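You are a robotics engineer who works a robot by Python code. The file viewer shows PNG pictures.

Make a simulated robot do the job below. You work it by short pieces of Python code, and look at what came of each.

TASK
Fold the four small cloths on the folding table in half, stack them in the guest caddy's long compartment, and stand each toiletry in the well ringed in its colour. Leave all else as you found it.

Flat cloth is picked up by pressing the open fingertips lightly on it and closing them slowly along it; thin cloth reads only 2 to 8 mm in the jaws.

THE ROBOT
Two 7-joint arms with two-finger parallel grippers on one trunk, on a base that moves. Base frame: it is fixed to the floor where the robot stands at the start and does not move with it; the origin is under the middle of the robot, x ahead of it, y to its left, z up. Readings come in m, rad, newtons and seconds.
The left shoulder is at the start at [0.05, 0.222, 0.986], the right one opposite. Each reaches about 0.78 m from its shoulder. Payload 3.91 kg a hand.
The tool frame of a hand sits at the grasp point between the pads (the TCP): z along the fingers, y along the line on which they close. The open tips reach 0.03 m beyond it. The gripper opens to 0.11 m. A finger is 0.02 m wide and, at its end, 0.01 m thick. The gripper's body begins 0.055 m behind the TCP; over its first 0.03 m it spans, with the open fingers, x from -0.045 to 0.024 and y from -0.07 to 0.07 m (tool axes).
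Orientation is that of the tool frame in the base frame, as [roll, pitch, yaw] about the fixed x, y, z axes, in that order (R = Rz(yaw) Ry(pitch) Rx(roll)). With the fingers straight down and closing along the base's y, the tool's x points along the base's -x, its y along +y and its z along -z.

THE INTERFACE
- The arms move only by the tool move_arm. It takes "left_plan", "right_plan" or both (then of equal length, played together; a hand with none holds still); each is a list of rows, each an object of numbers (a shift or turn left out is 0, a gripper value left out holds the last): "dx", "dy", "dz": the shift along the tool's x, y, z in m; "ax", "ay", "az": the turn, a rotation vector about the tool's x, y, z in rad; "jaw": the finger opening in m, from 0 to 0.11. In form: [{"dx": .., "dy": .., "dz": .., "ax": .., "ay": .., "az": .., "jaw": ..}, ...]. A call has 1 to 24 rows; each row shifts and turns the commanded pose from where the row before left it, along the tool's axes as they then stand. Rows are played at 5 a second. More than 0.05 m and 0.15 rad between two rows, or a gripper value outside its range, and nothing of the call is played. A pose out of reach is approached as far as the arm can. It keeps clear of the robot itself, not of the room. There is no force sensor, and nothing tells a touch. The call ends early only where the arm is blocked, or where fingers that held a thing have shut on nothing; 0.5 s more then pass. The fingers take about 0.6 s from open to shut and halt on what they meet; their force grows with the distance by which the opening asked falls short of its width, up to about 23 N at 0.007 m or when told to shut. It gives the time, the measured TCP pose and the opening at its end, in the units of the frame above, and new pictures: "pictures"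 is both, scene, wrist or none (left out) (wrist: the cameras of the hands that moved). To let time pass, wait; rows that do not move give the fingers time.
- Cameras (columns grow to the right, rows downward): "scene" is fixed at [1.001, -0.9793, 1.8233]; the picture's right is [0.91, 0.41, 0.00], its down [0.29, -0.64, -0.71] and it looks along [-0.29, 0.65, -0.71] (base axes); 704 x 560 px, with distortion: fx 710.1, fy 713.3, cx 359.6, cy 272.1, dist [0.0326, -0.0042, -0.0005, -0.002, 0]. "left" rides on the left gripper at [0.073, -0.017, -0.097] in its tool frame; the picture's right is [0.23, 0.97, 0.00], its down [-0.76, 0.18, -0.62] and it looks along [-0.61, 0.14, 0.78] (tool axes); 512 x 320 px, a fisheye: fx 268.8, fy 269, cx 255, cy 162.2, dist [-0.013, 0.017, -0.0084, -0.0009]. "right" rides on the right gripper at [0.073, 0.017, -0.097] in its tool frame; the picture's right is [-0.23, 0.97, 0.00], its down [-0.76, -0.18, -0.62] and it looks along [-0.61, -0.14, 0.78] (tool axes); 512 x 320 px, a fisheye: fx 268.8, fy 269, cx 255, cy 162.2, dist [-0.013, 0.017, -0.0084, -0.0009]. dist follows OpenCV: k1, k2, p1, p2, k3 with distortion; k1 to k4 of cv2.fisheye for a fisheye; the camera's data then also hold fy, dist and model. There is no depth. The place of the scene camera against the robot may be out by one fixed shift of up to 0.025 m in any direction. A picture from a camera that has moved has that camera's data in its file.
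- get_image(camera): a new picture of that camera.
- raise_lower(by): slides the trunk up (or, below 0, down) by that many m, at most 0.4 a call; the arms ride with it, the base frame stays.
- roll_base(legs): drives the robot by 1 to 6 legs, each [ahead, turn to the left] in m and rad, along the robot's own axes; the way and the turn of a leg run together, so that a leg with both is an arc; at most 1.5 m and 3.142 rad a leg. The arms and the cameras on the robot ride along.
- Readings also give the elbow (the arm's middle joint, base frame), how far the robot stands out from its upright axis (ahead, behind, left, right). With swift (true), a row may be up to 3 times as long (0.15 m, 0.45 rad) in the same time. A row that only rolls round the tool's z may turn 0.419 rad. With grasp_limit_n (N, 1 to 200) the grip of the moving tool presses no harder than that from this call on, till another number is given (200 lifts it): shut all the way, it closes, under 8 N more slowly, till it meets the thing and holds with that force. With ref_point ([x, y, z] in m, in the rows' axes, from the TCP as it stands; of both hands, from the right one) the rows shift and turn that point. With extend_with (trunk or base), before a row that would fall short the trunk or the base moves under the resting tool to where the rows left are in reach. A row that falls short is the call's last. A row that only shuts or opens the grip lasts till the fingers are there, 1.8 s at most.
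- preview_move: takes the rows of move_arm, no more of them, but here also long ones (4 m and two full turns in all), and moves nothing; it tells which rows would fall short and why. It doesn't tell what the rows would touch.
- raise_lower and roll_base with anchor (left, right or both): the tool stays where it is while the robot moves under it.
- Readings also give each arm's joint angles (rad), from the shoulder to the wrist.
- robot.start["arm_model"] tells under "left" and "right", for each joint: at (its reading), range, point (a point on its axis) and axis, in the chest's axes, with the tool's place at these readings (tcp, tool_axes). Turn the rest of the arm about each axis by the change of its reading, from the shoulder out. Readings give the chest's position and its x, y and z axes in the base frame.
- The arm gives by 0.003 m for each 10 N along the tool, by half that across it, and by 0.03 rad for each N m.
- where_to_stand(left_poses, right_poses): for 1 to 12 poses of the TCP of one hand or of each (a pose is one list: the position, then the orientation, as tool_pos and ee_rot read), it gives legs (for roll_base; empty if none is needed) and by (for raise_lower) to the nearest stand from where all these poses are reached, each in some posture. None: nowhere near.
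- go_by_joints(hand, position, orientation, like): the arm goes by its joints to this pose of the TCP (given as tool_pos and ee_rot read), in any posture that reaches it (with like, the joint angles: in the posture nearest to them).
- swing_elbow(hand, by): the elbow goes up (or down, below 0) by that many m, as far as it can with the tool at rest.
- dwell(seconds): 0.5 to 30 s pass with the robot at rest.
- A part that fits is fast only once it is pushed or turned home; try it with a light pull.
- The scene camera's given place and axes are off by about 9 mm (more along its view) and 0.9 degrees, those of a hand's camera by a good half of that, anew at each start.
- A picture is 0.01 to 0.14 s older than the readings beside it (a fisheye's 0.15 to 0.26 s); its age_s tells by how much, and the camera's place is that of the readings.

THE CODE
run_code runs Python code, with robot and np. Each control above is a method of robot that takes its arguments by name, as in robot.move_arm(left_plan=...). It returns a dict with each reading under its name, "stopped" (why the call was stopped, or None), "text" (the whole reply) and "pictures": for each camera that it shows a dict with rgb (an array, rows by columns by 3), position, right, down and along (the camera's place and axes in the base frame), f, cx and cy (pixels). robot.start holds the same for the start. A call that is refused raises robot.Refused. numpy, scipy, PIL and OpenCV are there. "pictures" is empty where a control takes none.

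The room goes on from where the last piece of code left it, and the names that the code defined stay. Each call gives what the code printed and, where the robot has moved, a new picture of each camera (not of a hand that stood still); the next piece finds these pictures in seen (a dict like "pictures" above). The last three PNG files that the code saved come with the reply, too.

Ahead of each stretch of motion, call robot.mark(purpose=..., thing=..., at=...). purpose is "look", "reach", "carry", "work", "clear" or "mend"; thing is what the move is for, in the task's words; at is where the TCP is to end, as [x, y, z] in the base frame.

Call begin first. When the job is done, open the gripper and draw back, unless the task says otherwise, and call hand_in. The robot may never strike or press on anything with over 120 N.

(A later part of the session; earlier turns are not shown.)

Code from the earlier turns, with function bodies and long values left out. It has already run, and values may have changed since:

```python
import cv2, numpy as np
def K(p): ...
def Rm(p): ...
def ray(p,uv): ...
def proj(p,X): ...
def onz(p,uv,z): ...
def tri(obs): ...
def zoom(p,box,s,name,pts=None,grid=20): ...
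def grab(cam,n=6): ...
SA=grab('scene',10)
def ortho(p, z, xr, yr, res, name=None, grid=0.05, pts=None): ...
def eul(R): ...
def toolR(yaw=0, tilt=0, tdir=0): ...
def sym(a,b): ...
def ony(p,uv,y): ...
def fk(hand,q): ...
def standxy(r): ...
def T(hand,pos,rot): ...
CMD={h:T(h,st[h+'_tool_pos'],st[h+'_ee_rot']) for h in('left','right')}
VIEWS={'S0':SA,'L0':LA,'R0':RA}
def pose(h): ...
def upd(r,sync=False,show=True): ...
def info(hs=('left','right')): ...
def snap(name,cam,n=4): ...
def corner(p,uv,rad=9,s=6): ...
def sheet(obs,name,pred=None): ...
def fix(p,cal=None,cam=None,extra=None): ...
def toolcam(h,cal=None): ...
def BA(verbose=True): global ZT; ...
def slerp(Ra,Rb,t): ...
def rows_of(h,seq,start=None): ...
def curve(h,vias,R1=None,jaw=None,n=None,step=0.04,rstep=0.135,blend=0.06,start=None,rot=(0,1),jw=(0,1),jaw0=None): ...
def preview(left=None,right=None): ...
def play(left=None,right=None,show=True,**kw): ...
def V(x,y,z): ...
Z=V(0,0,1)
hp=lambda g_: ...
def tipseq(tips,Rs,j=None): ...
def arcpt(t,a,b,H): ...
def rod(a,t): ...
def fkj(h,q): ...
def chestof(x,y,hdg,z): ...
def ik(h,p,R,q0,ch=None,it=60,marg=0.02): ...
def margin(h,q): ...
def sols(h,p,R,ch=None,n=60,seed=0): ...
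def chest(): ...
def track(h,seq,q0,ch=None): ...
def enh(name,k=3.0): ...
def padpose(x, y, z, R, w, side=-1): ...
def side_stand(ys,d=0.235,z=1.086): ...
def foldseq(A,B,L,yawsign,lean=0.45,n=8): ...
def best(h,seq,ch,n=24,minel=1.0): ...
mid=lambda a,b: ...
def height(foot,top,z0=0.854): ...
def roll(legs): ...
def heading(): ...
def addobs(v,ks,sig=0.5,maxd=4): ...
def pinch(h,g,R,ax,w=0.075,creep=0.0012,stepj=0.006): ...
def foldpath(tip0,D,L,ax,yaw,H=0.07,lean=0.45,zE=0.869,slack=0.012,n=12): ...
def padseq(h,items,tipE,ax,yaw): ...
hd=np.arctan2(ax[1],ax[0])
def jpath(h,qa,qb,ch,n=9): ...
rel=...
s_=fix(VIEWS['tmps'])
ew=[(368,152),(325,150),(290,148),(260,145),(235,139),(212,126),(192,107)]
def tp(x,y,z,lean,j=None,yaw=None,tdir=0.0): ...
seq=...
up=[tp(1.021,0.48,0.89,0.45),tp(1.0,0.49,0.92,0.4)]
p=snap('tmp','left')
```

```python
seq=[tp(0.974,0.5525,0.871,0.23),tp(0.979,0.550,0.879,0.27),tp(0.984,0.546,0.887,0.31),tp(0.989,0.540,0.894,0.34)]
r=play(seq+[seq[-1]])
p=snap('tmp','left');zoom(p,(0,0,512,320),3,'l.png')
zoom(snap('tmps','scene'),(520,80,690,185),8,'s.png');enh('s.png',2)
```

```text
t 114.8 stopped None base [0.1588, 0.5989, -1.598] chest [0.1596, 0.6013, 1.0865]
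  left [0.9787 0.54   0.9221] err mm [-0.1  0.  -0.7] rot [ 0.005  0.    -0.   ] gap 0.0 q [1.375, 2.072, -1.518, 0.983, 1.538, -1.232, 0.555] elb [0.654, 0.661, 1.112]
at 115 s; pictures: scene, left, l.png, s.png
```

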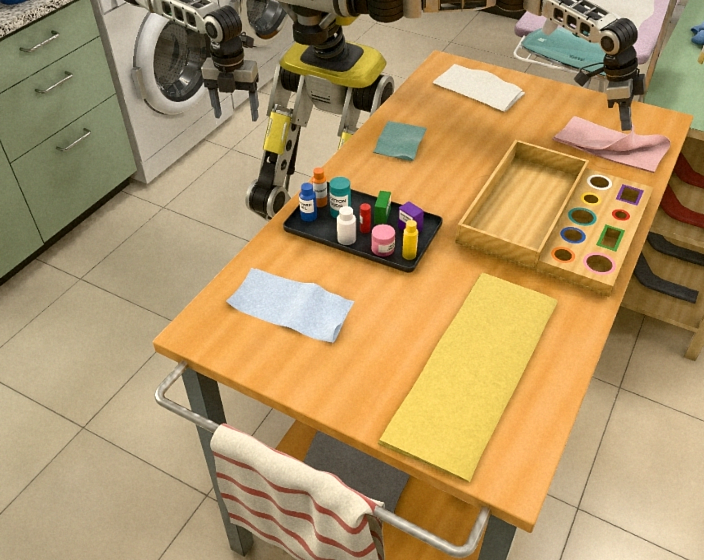

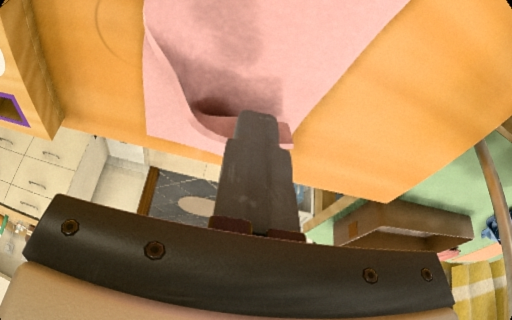

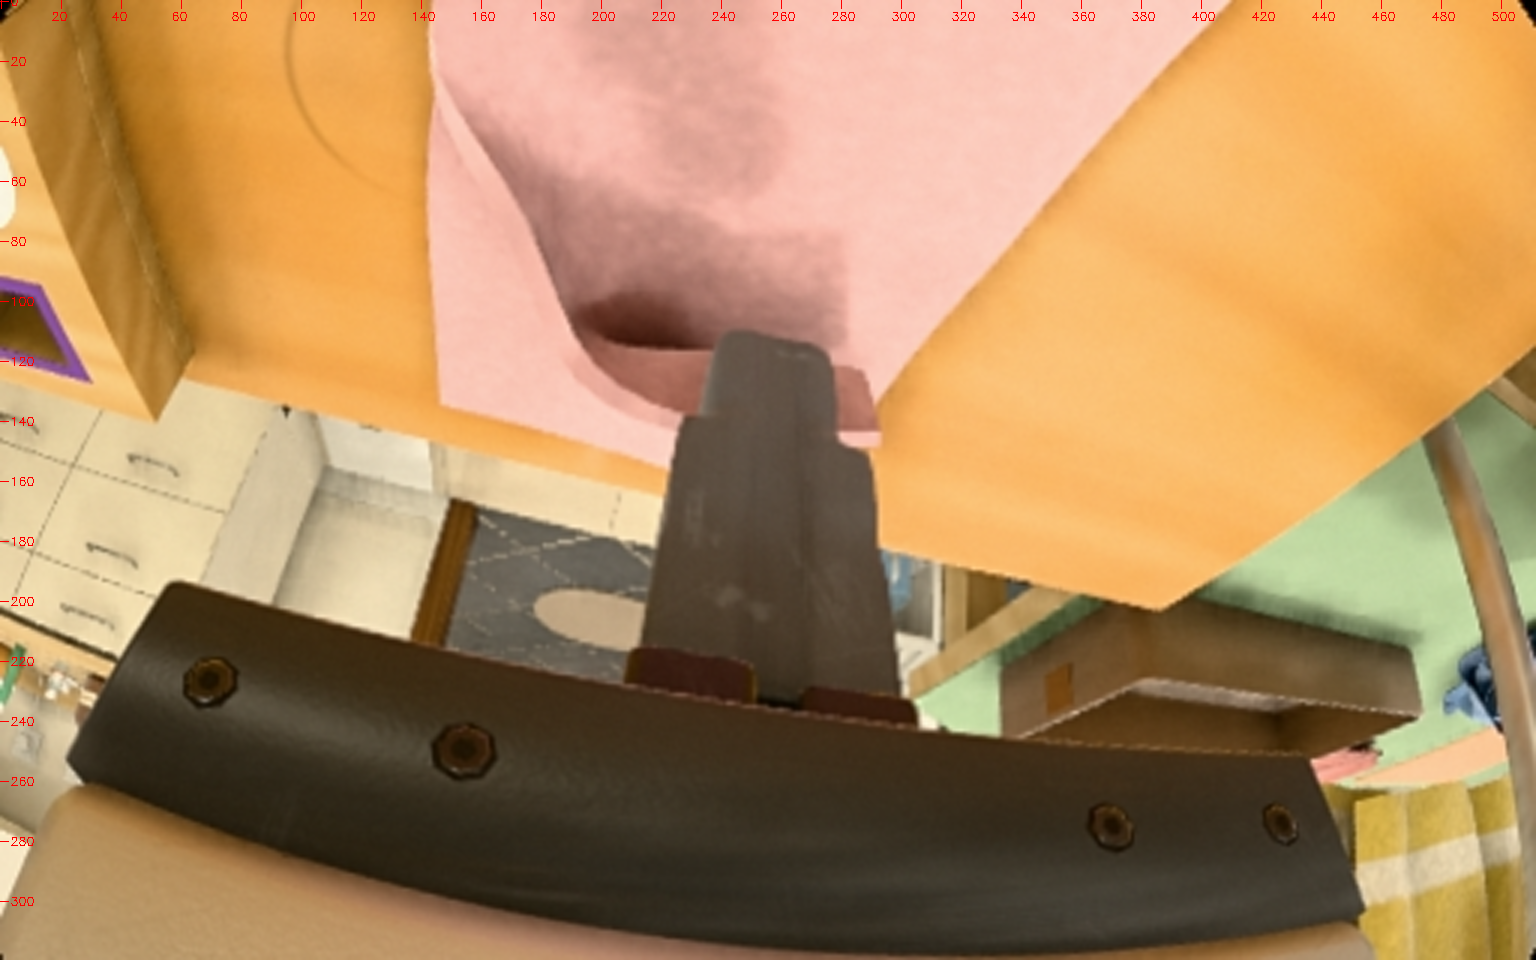

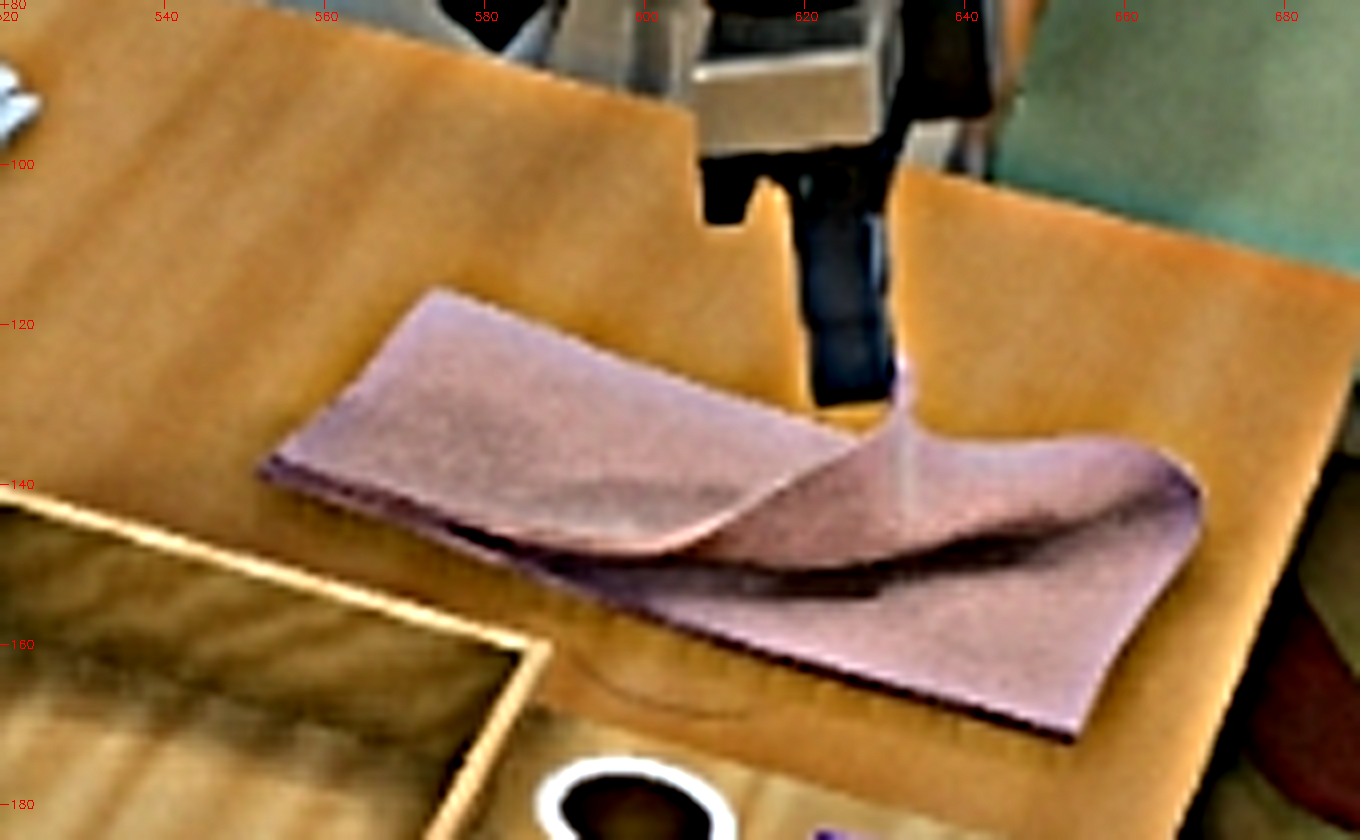

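```python
p=fix(VIEWS['tmp']);s_=fix(VIEWS['tmps'])
for nm,a,b in [('top corner',(632.3,123.5),(293,146)),('base corner',(634,133),(287,122)),('base mid',(633,144),(195,113)),('home corner',(653.5,171.5),(146,134))]:
    print(nm,tri([(s_,a),(p,b)]))
for z in (0.885,0.895,0.905): print(z,onz(p,[(293,146),(232,141),(200,127),(185,103)],z).round(3).tolist())
print(onz(s_,[(552,138),(574,115.5),(653.5,171.5),(669,143)],0.857))
zoom(VIEWS['tmps'],(595,105,675,175),14,'s.png',grid=5);enh('s.png',2)
```

```text
top corner (array([0.9988, 0.5649, 0.893 ]), [0.00019137073673100878, 0.00019137073673101423])
base corner (array([1.0082, 0.5643, 0.8689]), [0.0012117232876153624, 0.0012117232876155079])
base mid (array([1.0125, 0.5055, 0.8759]), [0.0025734258659760854, 0.00257342586597617])
home corner (array([1.0741, 0.4572, 0.8537]), [0.0009341790069829161, 0.0009341790069834253])
0.885 [[1.009, 0.569, 0.885], [1.018, 0.531, 0.885], [1.01, 0.51, 0.885], [0.991, 0.5, 0.885]]
0.895 [[0.997, 0.564, 0.895], [1.004, 0.53, 0.895], [0.997, 0.511, 0.895], [0.98, 0.503, 0.895]]
0.905 [[0.984, 0.56, 0.905], [0.99, 0.53, 0.905], [0.984, 0.513, 0.905], [0.969, 0.505, 0.905]]
[[0.8374 0.4858 0.857 ]
 [0.8633 0.6019 0.857 ]
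 [1.0733 0.451  0.857 ]
 [1.0895 0.5774 0.857 ]]
at 115 s; pictures: s.png
```

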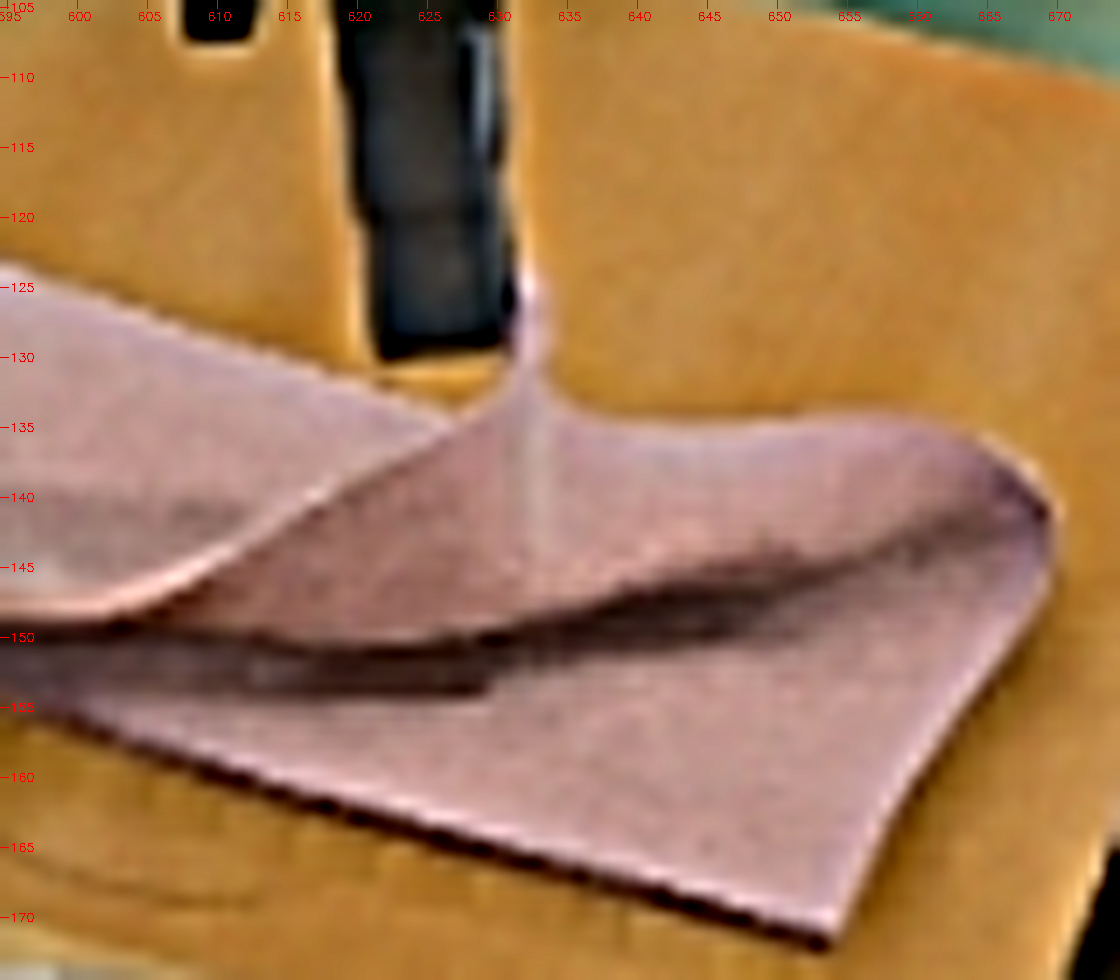

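```python
y0=hd-np.pi/2
def npose(x,y,z,yaw,lean,w):
    R=toolR(yaw,lean,0.0);return (V(x,y,z)-R[:,2]*0.0305+R[:,1]*w/2,R,w)
seq=[npose(0.992,0.543,0.887,y0,0.35,0.012),npose(0.994,0.546,0.882,y0-0.1,0.35,0.03)]
for i,a in enumerate(np.linspace(-0.24,-np.pi/2,11)):
    seq.append(npose(1.004-0.01*abs(np.cos(a)),0.548,0.8815,y0+a,0.36,0.045))
yw=y0-np.pi/2
seq+=[npose(1.004,0.548,0.881,yw,0.37,w) for w in (0.034,0.023,0.012)]
e=npose(1.004,0.548,0.881,yw,0.37,0.004);seq+=[(e[0],e[1],0.0)]*2
preview(seq)
r=play(seq)
p=snap('tmp','left');zoom(p,(0,0,512,320),3,'l.png')
zoom(snap('tmps','scene'),(520,80,690,185),8,'s.png');enh('s.png',2)
```

```text
preview: every row is in reach
t 118.6 stopped None base [0.1588, 0.5989, -1.598] chest [0.1595, 0.6013, 1.0865]
  left [0.9942 0.5485 0.9094] err mm [-0.6  0.5 -0.8] rot [ 0.002 -0.006  0.   ] gap 0.0 q [1.419, 2.046, -1.583, 0.906, 1.539, -1.164, -1.061] elb [0.657, 0.655, 1.104]
at 119 s; pictures: scene, left, l.png, s.png
```

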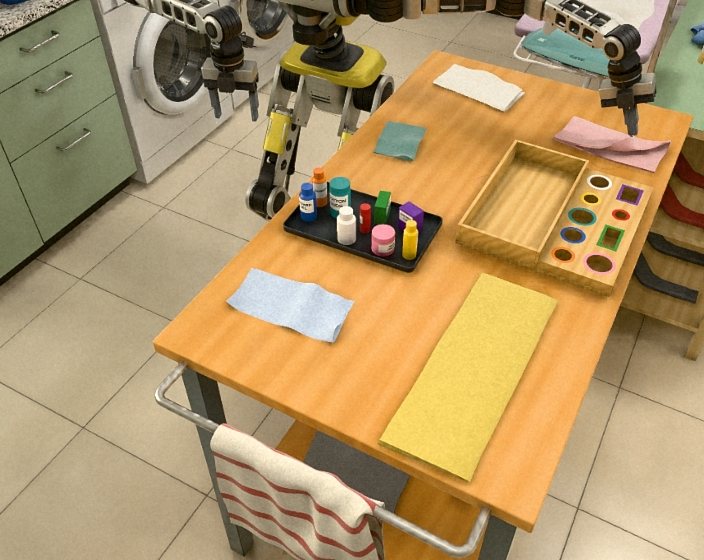

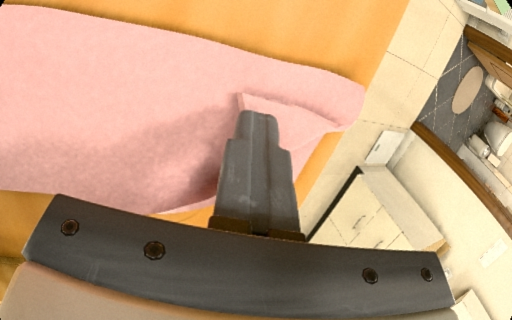

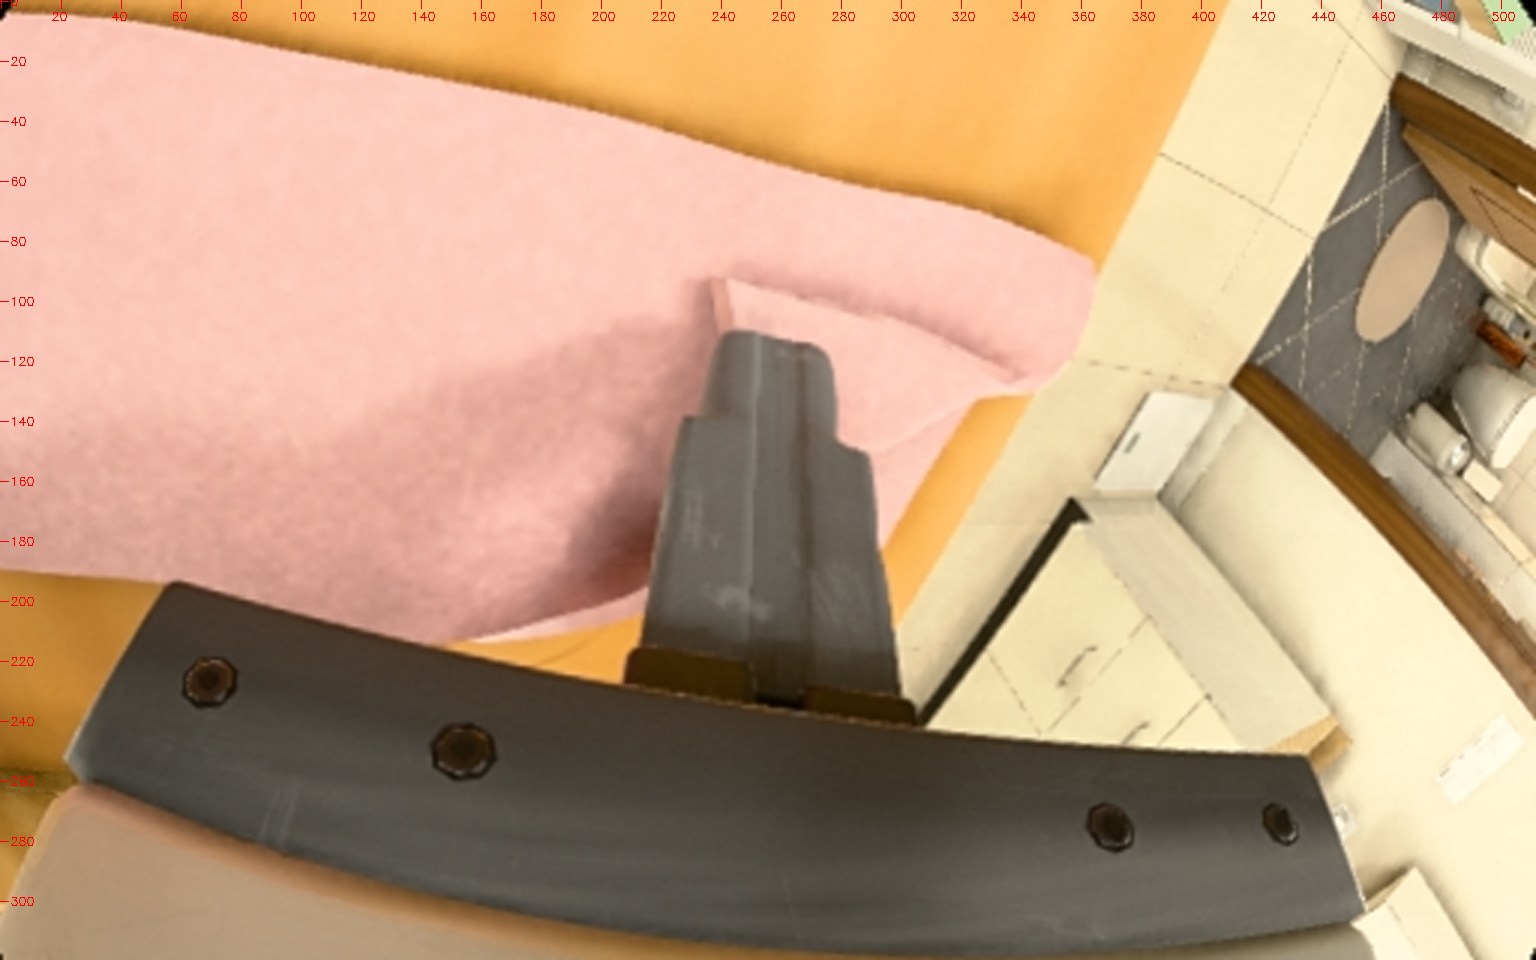

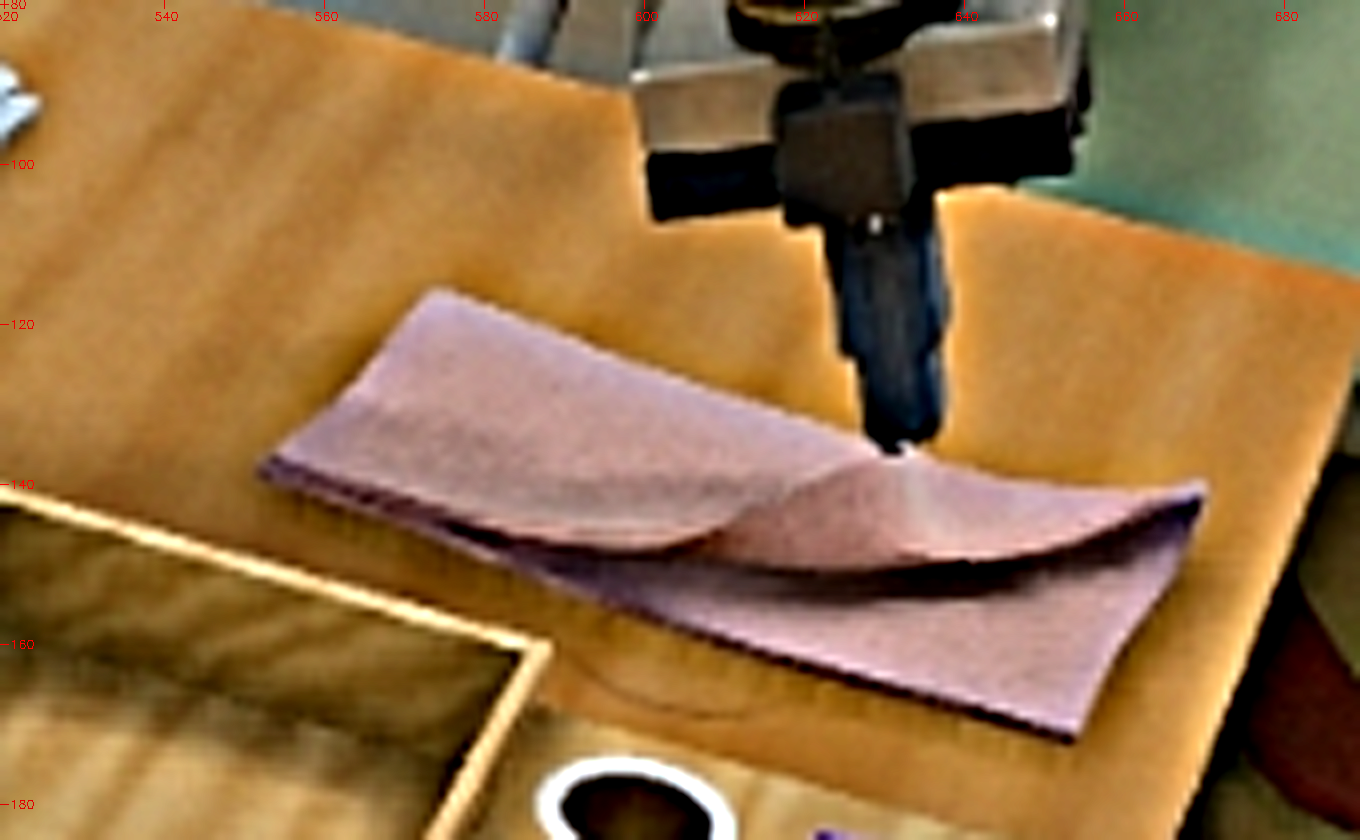

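```python
p=fix(VIEWS['tmp']);s_=fix(VIEWS['tmps'])
for z in (0.864,0.87,0.876,0.882):
    X=onz(p,[(240,93),(270,100),(300,108),(338,127),(322,133),(292,147),(215,198),(160,212)],z);print(z,X[:,:2].round(3).tolist());print('   ',proj(s_,X).round(1).tolist())
print(onz(p,[(10,5),(200,37),(320,68),(364,88)],0.857))
zoom(VIEWS['tmps'],(595,110,675,175),16,'s.png',grid=5);enh('s.png',3)
zoom(VIEWS['tmp'],(140,40,400,230),5,'l.png',grid=10);enh('l.png',3)
```

```text
0.864 [[1.001, 0.56], [1.02, 0.556], [1.043, 0.552], [1.083, 0.539], [1.07, 0.533], [1.049, 0.521], [1.0, 0.475], [0.959, 0.464]]
    [[629.3, 135.4], [637.7, 138.1], [647.5, 141.4], [664.5, 148.6], [658.4, 148.6], [647.9, 149.3], [622.5, 155.1], [603.2, 153.2]]
0.87 [[0.998, 0.563], [1.017, 0.559], [1.038, 0.556], [1.076, 0.543], [1.064, 0.538], [1.044, 0.526], [0.997, 0.482], [0.958, 0.471]]
    [[629.0, 132.3], [637.0, 134.9], [646.4, 138.0], [662.6, 144.8], [656.8, 144.8], [646.8, 145.5], [622.6, 150.9], [604.3, 149.2]]
0.876 [[0.995, 0.565], [1.013, 0.563], [1.034, 0.559], [1.07, 0.547], [1.058, 0.542], [1.039, 0.53], [0.995, 0.489], [0.958, 0.479]]
    [[628.8, 129.2], [636.4, 131.7], [645.3, 134.6], [660.7, 141.0], [655.1, 141.0], [645.7, 141.7], [622.7, 146.8], [605.3, 145.2]]
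0.882 [[0.993, 0.568], [1.01, 0.566], [1.029, 0.562], [1.063, 0.551], [1.052, 0.546], [1.034, 0.535], [0.992, 0.496], [0.957, 0.486]]
    [[628.6, 126.1], [635.8, 128.4], [644.2, 131.2], [658.8, 137.2], [653.5, 137.2], [644.6, 137.8], [622.8, 142.7], [606.3, 141.1]]
[[0.8763 0.6054 0.857 ]
 [0.9747 0.587  0.857 ]
 [1.0522 0.5789 0.857 ]
 [1.0986 0.5707 0.857 ]]
at 119 s; pictures: s.png, l.png
```

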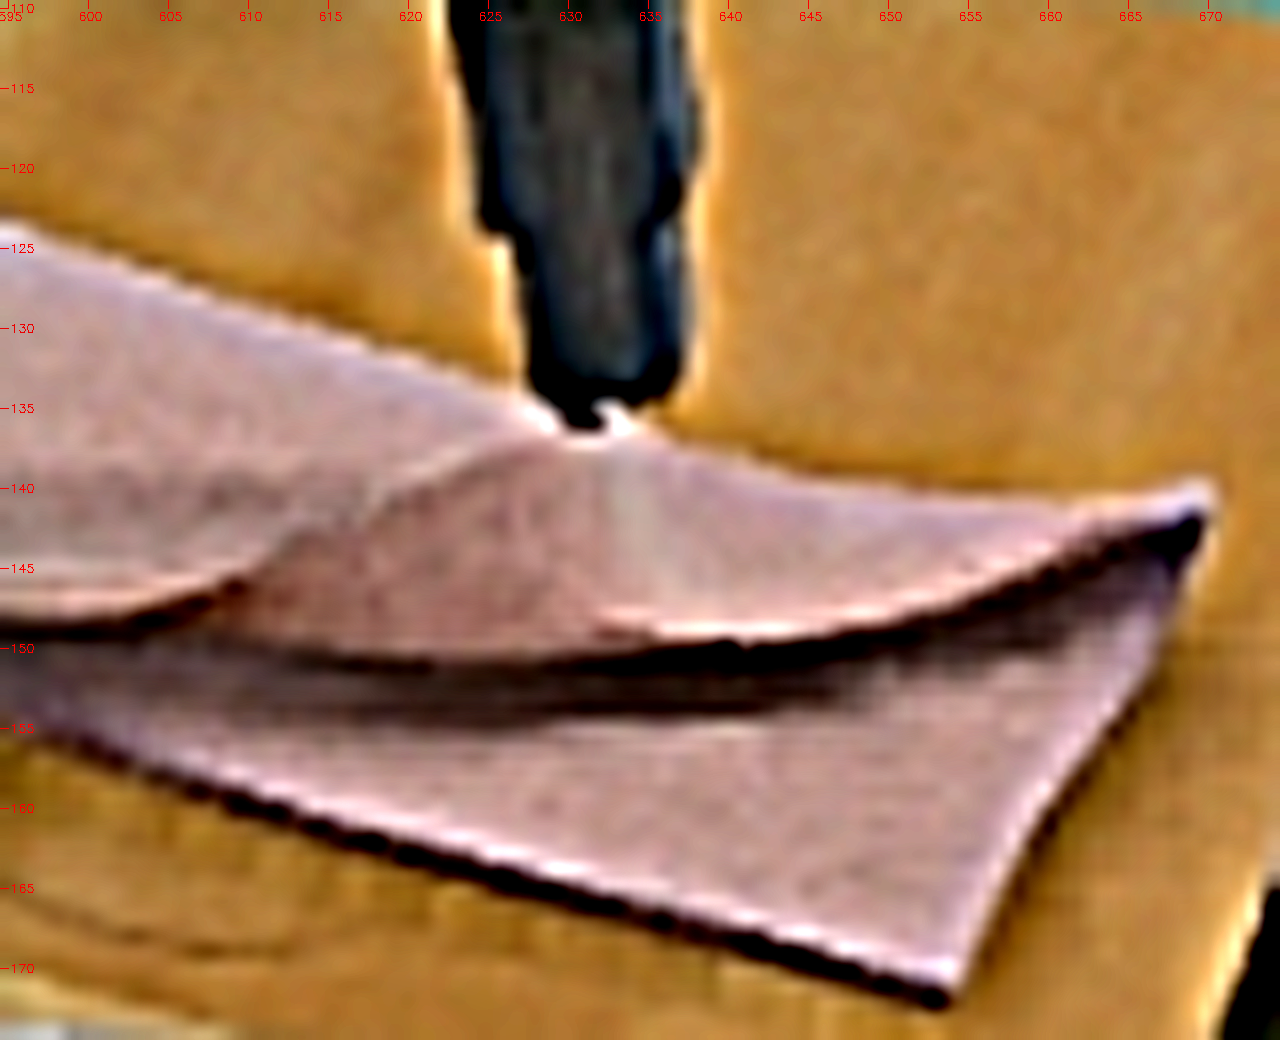

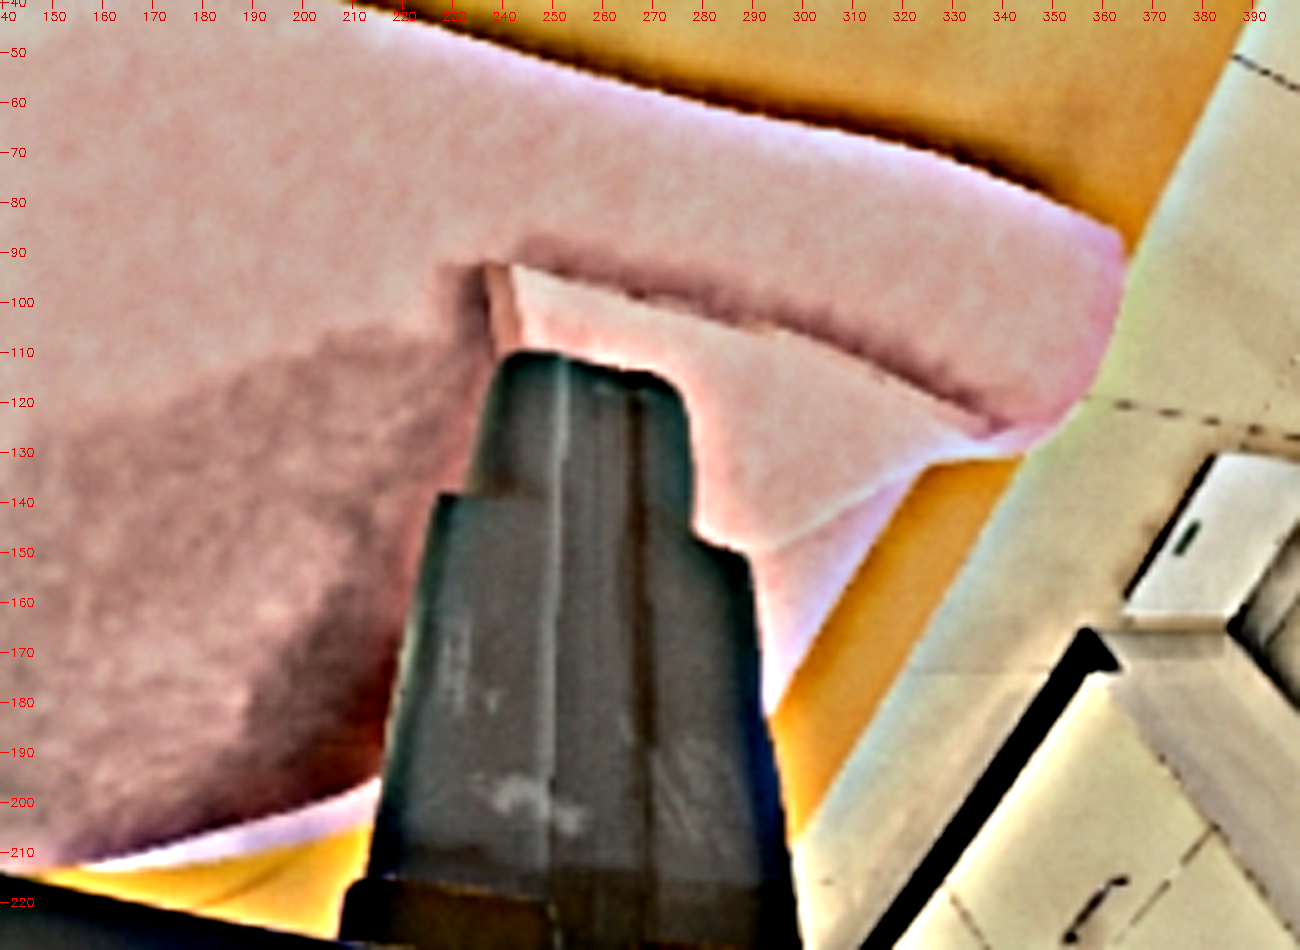

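```python
u=V(0.45,-0.893,0);c0=V(1.007,0.559,0)
def up_(s,z,lean,yaw): q=c0+u*s;return tp(q[0],q[1],z,lean,0.0,yaw=yaw)
ya=y0-np.pi/2
seq=[tp(1.001,0.556,0.890,0.35,0.0,yaw=ya+0.13),up_(-0.018,0.885,0.33,ya+0.26),up_(-0.021,0.872,0.32,ya+0.38),up_(-0.019,0.8645,0.32,ya+0.45)]
seq+=[up_(s,z,l,ya+0.45) for s,z,l in [(-0.010,0.8645,0.33),(-0.002,0.866,0.35),(0.007,0.870,0.37),(0.017,0.875,0.39),(0.028,0.880,0.41),(0.040,0.883,0.43),(0.053,0.883,0.46),(0.067,0.881,0.49),(0.08,0.879,0.51)]]
preview(seq)
r=play(seq+[seq[-1]])
p=snap('tmp','left');zoom(p,(0,0,512,320),3,'l.png')
zoom(snap('tmps','scene'),(520,80,690,185),8,'s.png');enh('s.png',2)
```

```text
preview: every row is in reach
t 121.6 stopped None base [0.1588, 0.5988, -1.598] chest [0.1596, 0.6011, 1.0865]
  left [1.0279 0.4872 0.9055] err mm [-0.2 -0.4 -0.1] rot [-0.002  0.002  0.004] gap 0.0 q [1.421, 1.864, -1.611, 0.766, 1.464, -1.035, -0.527] elb [0.673, 0.605, 1.096]
at 122 s; pictures: scene, left, l.png, s.png
```

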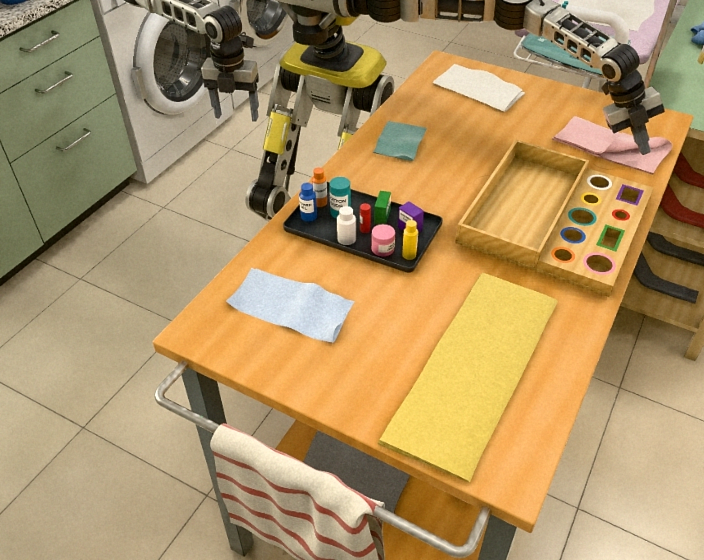

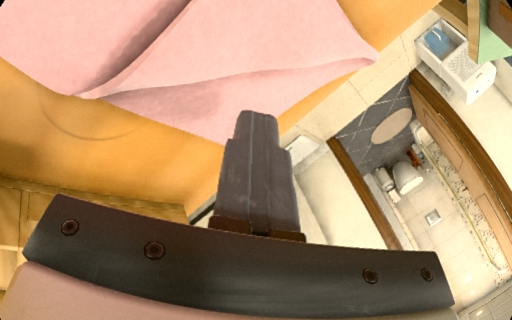

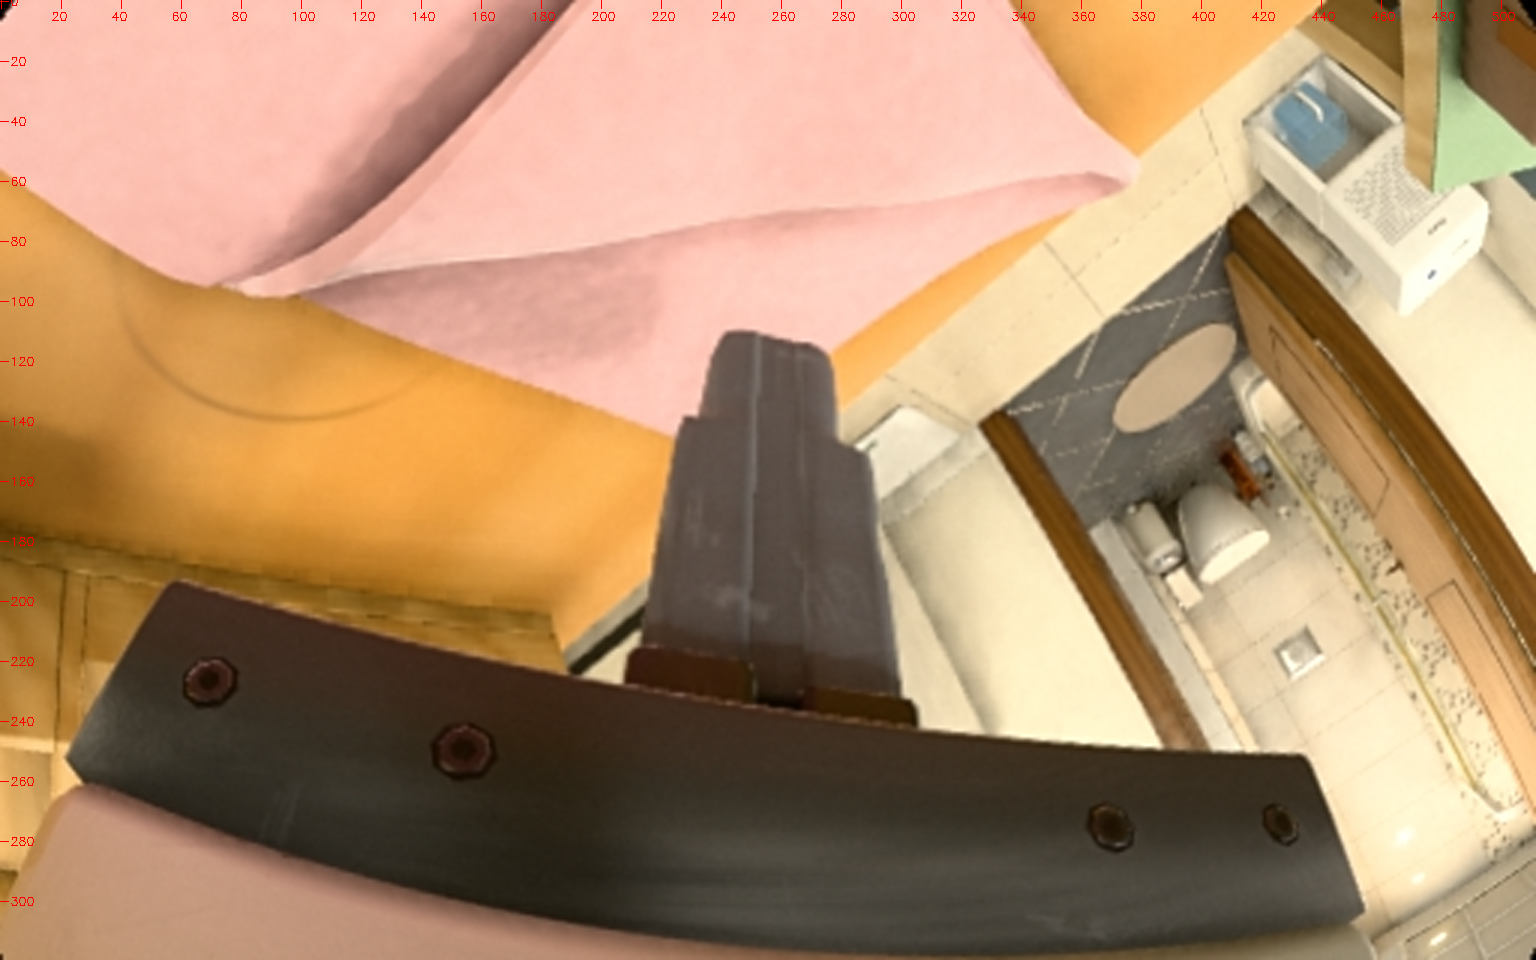

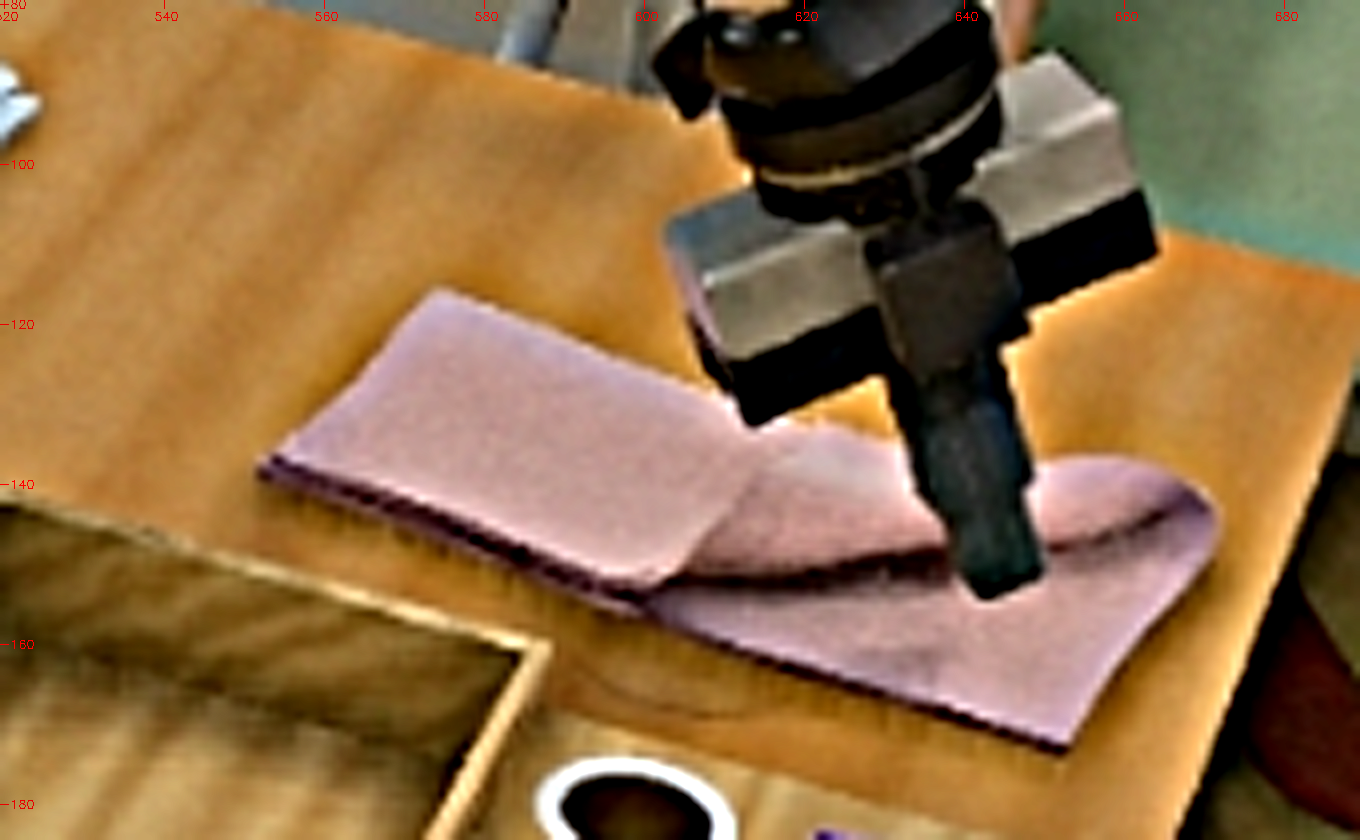

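```python
VIEWS['S7']=VIEWS['tmps']
zoom(VIEWS['L2'],(170,80,400,235),6,'l.png',grid=10)
for z in (0.90,0.905,0.91,0.915):
    X=onz(fix(SA),[(457.5,223.5),(515.5,139.5),(588.5,160),(539,252)],z);print(z,X[:,:2].round(3).tolist(),proj(fix(VIEWS['L2']),X).round(1).tolist())
for z in (0.88,0.885,0.89):
    X=onz(fix(SA),[(562.5,254.3),(572.3,234.8),(581.7,216.3),(590.4,198.4),(598.8,181.8),(598.6,263),(620,214.3)],z);print(z,X[:,:2].round(3).tolist(),proj(fix(VIEWS['L2']),X).round(1).tolist())
```

```text
0.9 [[0.746, 0.056], [0.772, 0.381], [0.937, 0.371], [0.912, 0.043]] [[179.0, 107.9], [386.3, 106.1], [367.5, 182.9], [196.3, 186.9]]
0.905 [[0.748, 0.051], [0.773, 0.373], [0.937, 0.364], [0.913, 0.037]] [[175.0, 110.7], [383.2, 108.4], [364.7, 185.1], [193.1, 189.1]]
0.91 [[0.749, 0.045], [0.774, 0.366], [0.937, 0.357], [0.913, 0.032]] [[171.0, 113.5], [380.1, 110.8], [361.8, 187.4], [189.9, 191.3]]
0.915 [[0.751, 0.039], [0.776, 0.358], [0.938, 0.349], [0.914, 0.026]] [[167.0, 116.4], [376.9, 113.2], [358.8, 189.8], [186.7, 193.5]]
0.88 [[0.953, 0.078], [0.957, 0.141], [0.962, 0.204], [0.967, 0.269], [0.971, 0.332], [1.02, 0.082], [1.032, 0.242]] [[219.4, 193.5], [250.7, 193.1], [282.5, 192.5], [314.3, 191.4], [344.2, 190.3], [227.7, 214.9], [301.2, 213.4]]
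0.885 [[0.953, 0.072], [0.958, 0.135], [0.963, 0.198], [0.967, 0.262], [0.972, 0.325], [1.02, 0.077], [1.031, 0.236]] [[216.4, 195.5], [247.6, 195.2], [279.5, 194.6], [311.4, 193.5], [341.4, 192.4], [225.0, 216.7], [298.5, 215.3]]
0.89 [[0.953, 0.066], [0.958, 0.129], [0.963, 0.192], [0.967, 0.255], [0.972, 0.318], [1.02, 0.071], [1.031, 0.229]] [[213.4, 197.5], [244.6, 197.3], [276.4, 196.8], [308.4, 195.7], [338.6, 194.5], [222.2, 218.5], [295.7, 217.3]]
at 122 s; pictures: l.png
```

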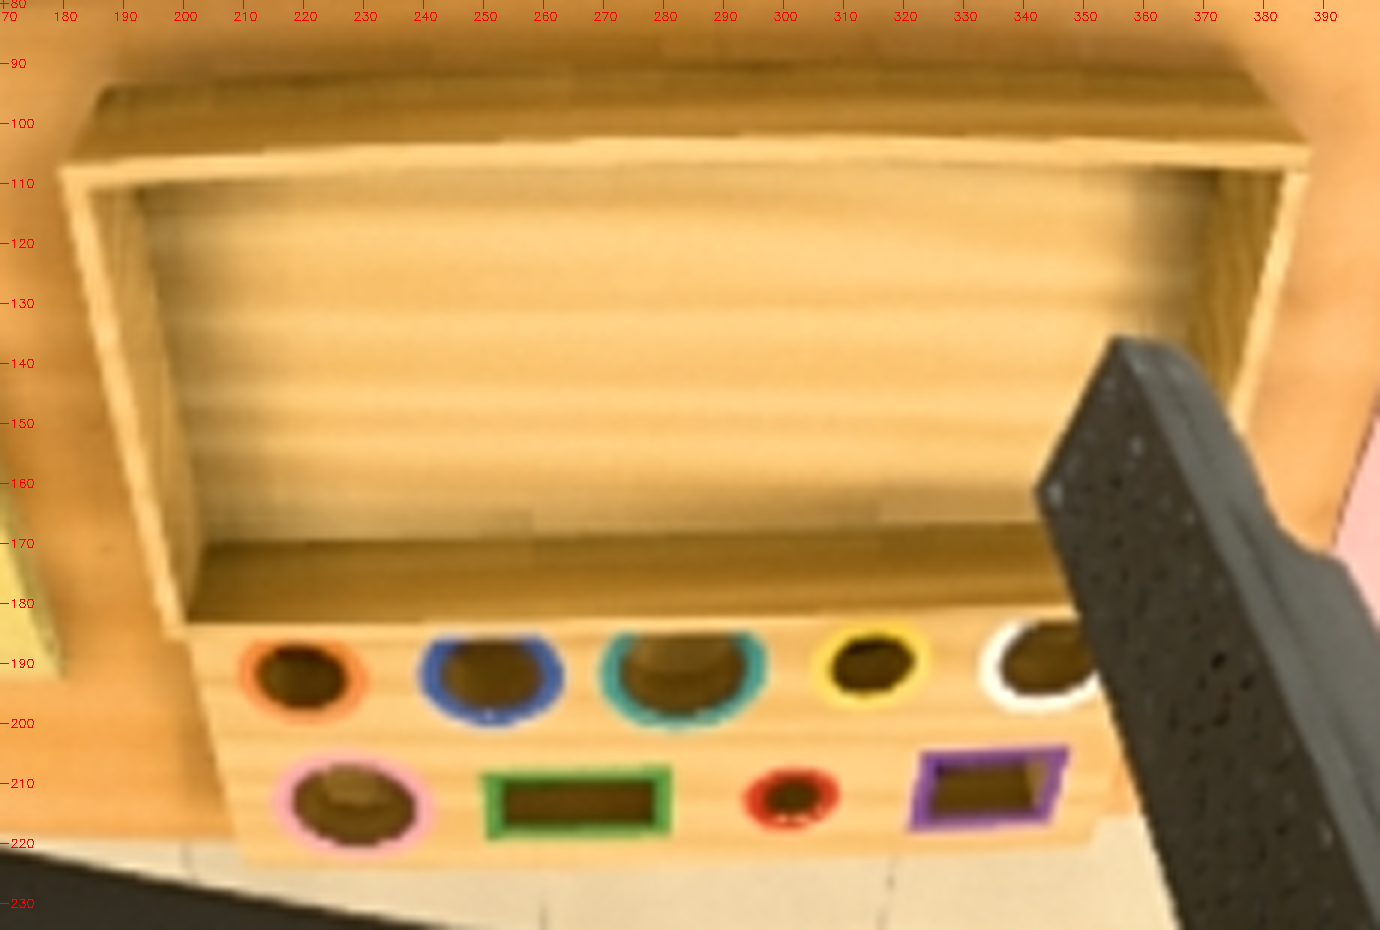

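```python
CC=V(0.841,0.215,0.856);CH=np.radians(85.5);CA=V(np.cos(CH),np.sin(CH),0)
hd=np.radians(167.4);ax=V(np.cos(hd),np.sin(hd),0)     # points out of the pinched end
yawP=hd+np.pi/2-2*np.pi
def padR(yaw,hd,tilt):  # outer finger lower for tilt>0
    return toolR(yaw,-tilt,hd)
WP=0.077;endm=V(0.850,0.544,0)
Rq=padR(yawP,hd,0.006/(WP+0.01));print(Rq[:,1]@ax,Rq[2,1])
g=endm+ax*(0.004-WP/2);g[2]=0.884
robot.mark(purpose='reach',thing='pink cloth',at=g.tolist())
p0=CMD['left'][0]
seq=curve('left',[p0+V(-0.03,0.01,0.05),g+Z*0.075+V(0.02,0,0),g+Z*0.035],Rq,jaw=WP,jw=(0.2,0.9));seq+=[seq[-1]]
preview(seq);r=play(seq)
p=snap('tmp','left');ortho(fix(p),0.856,(0.80,1.10),(0.43,0.64),0.0003,'a.png',grid=0.02,pts=[g+ax*WP/2,g-ax*WP/2]);enh('a.png',1.8)
ortho(fix(snap('tmps','scene')),0.856,(0.80,1.10),(0.43,0.64),0.0003,'b.png',grid=0.02);
```

```text
-0.9976228211431967 0.06891086078615767
preview: every row is in reach
t 123.2 stopped None base [0.1587, 0.5988, -1.598] chest [0.1594, 0.6013, 1.0865]
  left [0.8831 0.5366 0.9183] err mm [-0.6  0.1 -0.7] rot [ 0.003 -0.001 -0.002] gap 0.0771 q [1.421, 2.227, -1.503, 1.302, 1.639, -1.485, -1.117] elb [0.633, 0.703, 1.113]
at 123 s; pictures: scene, left, a.png, b.png
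```

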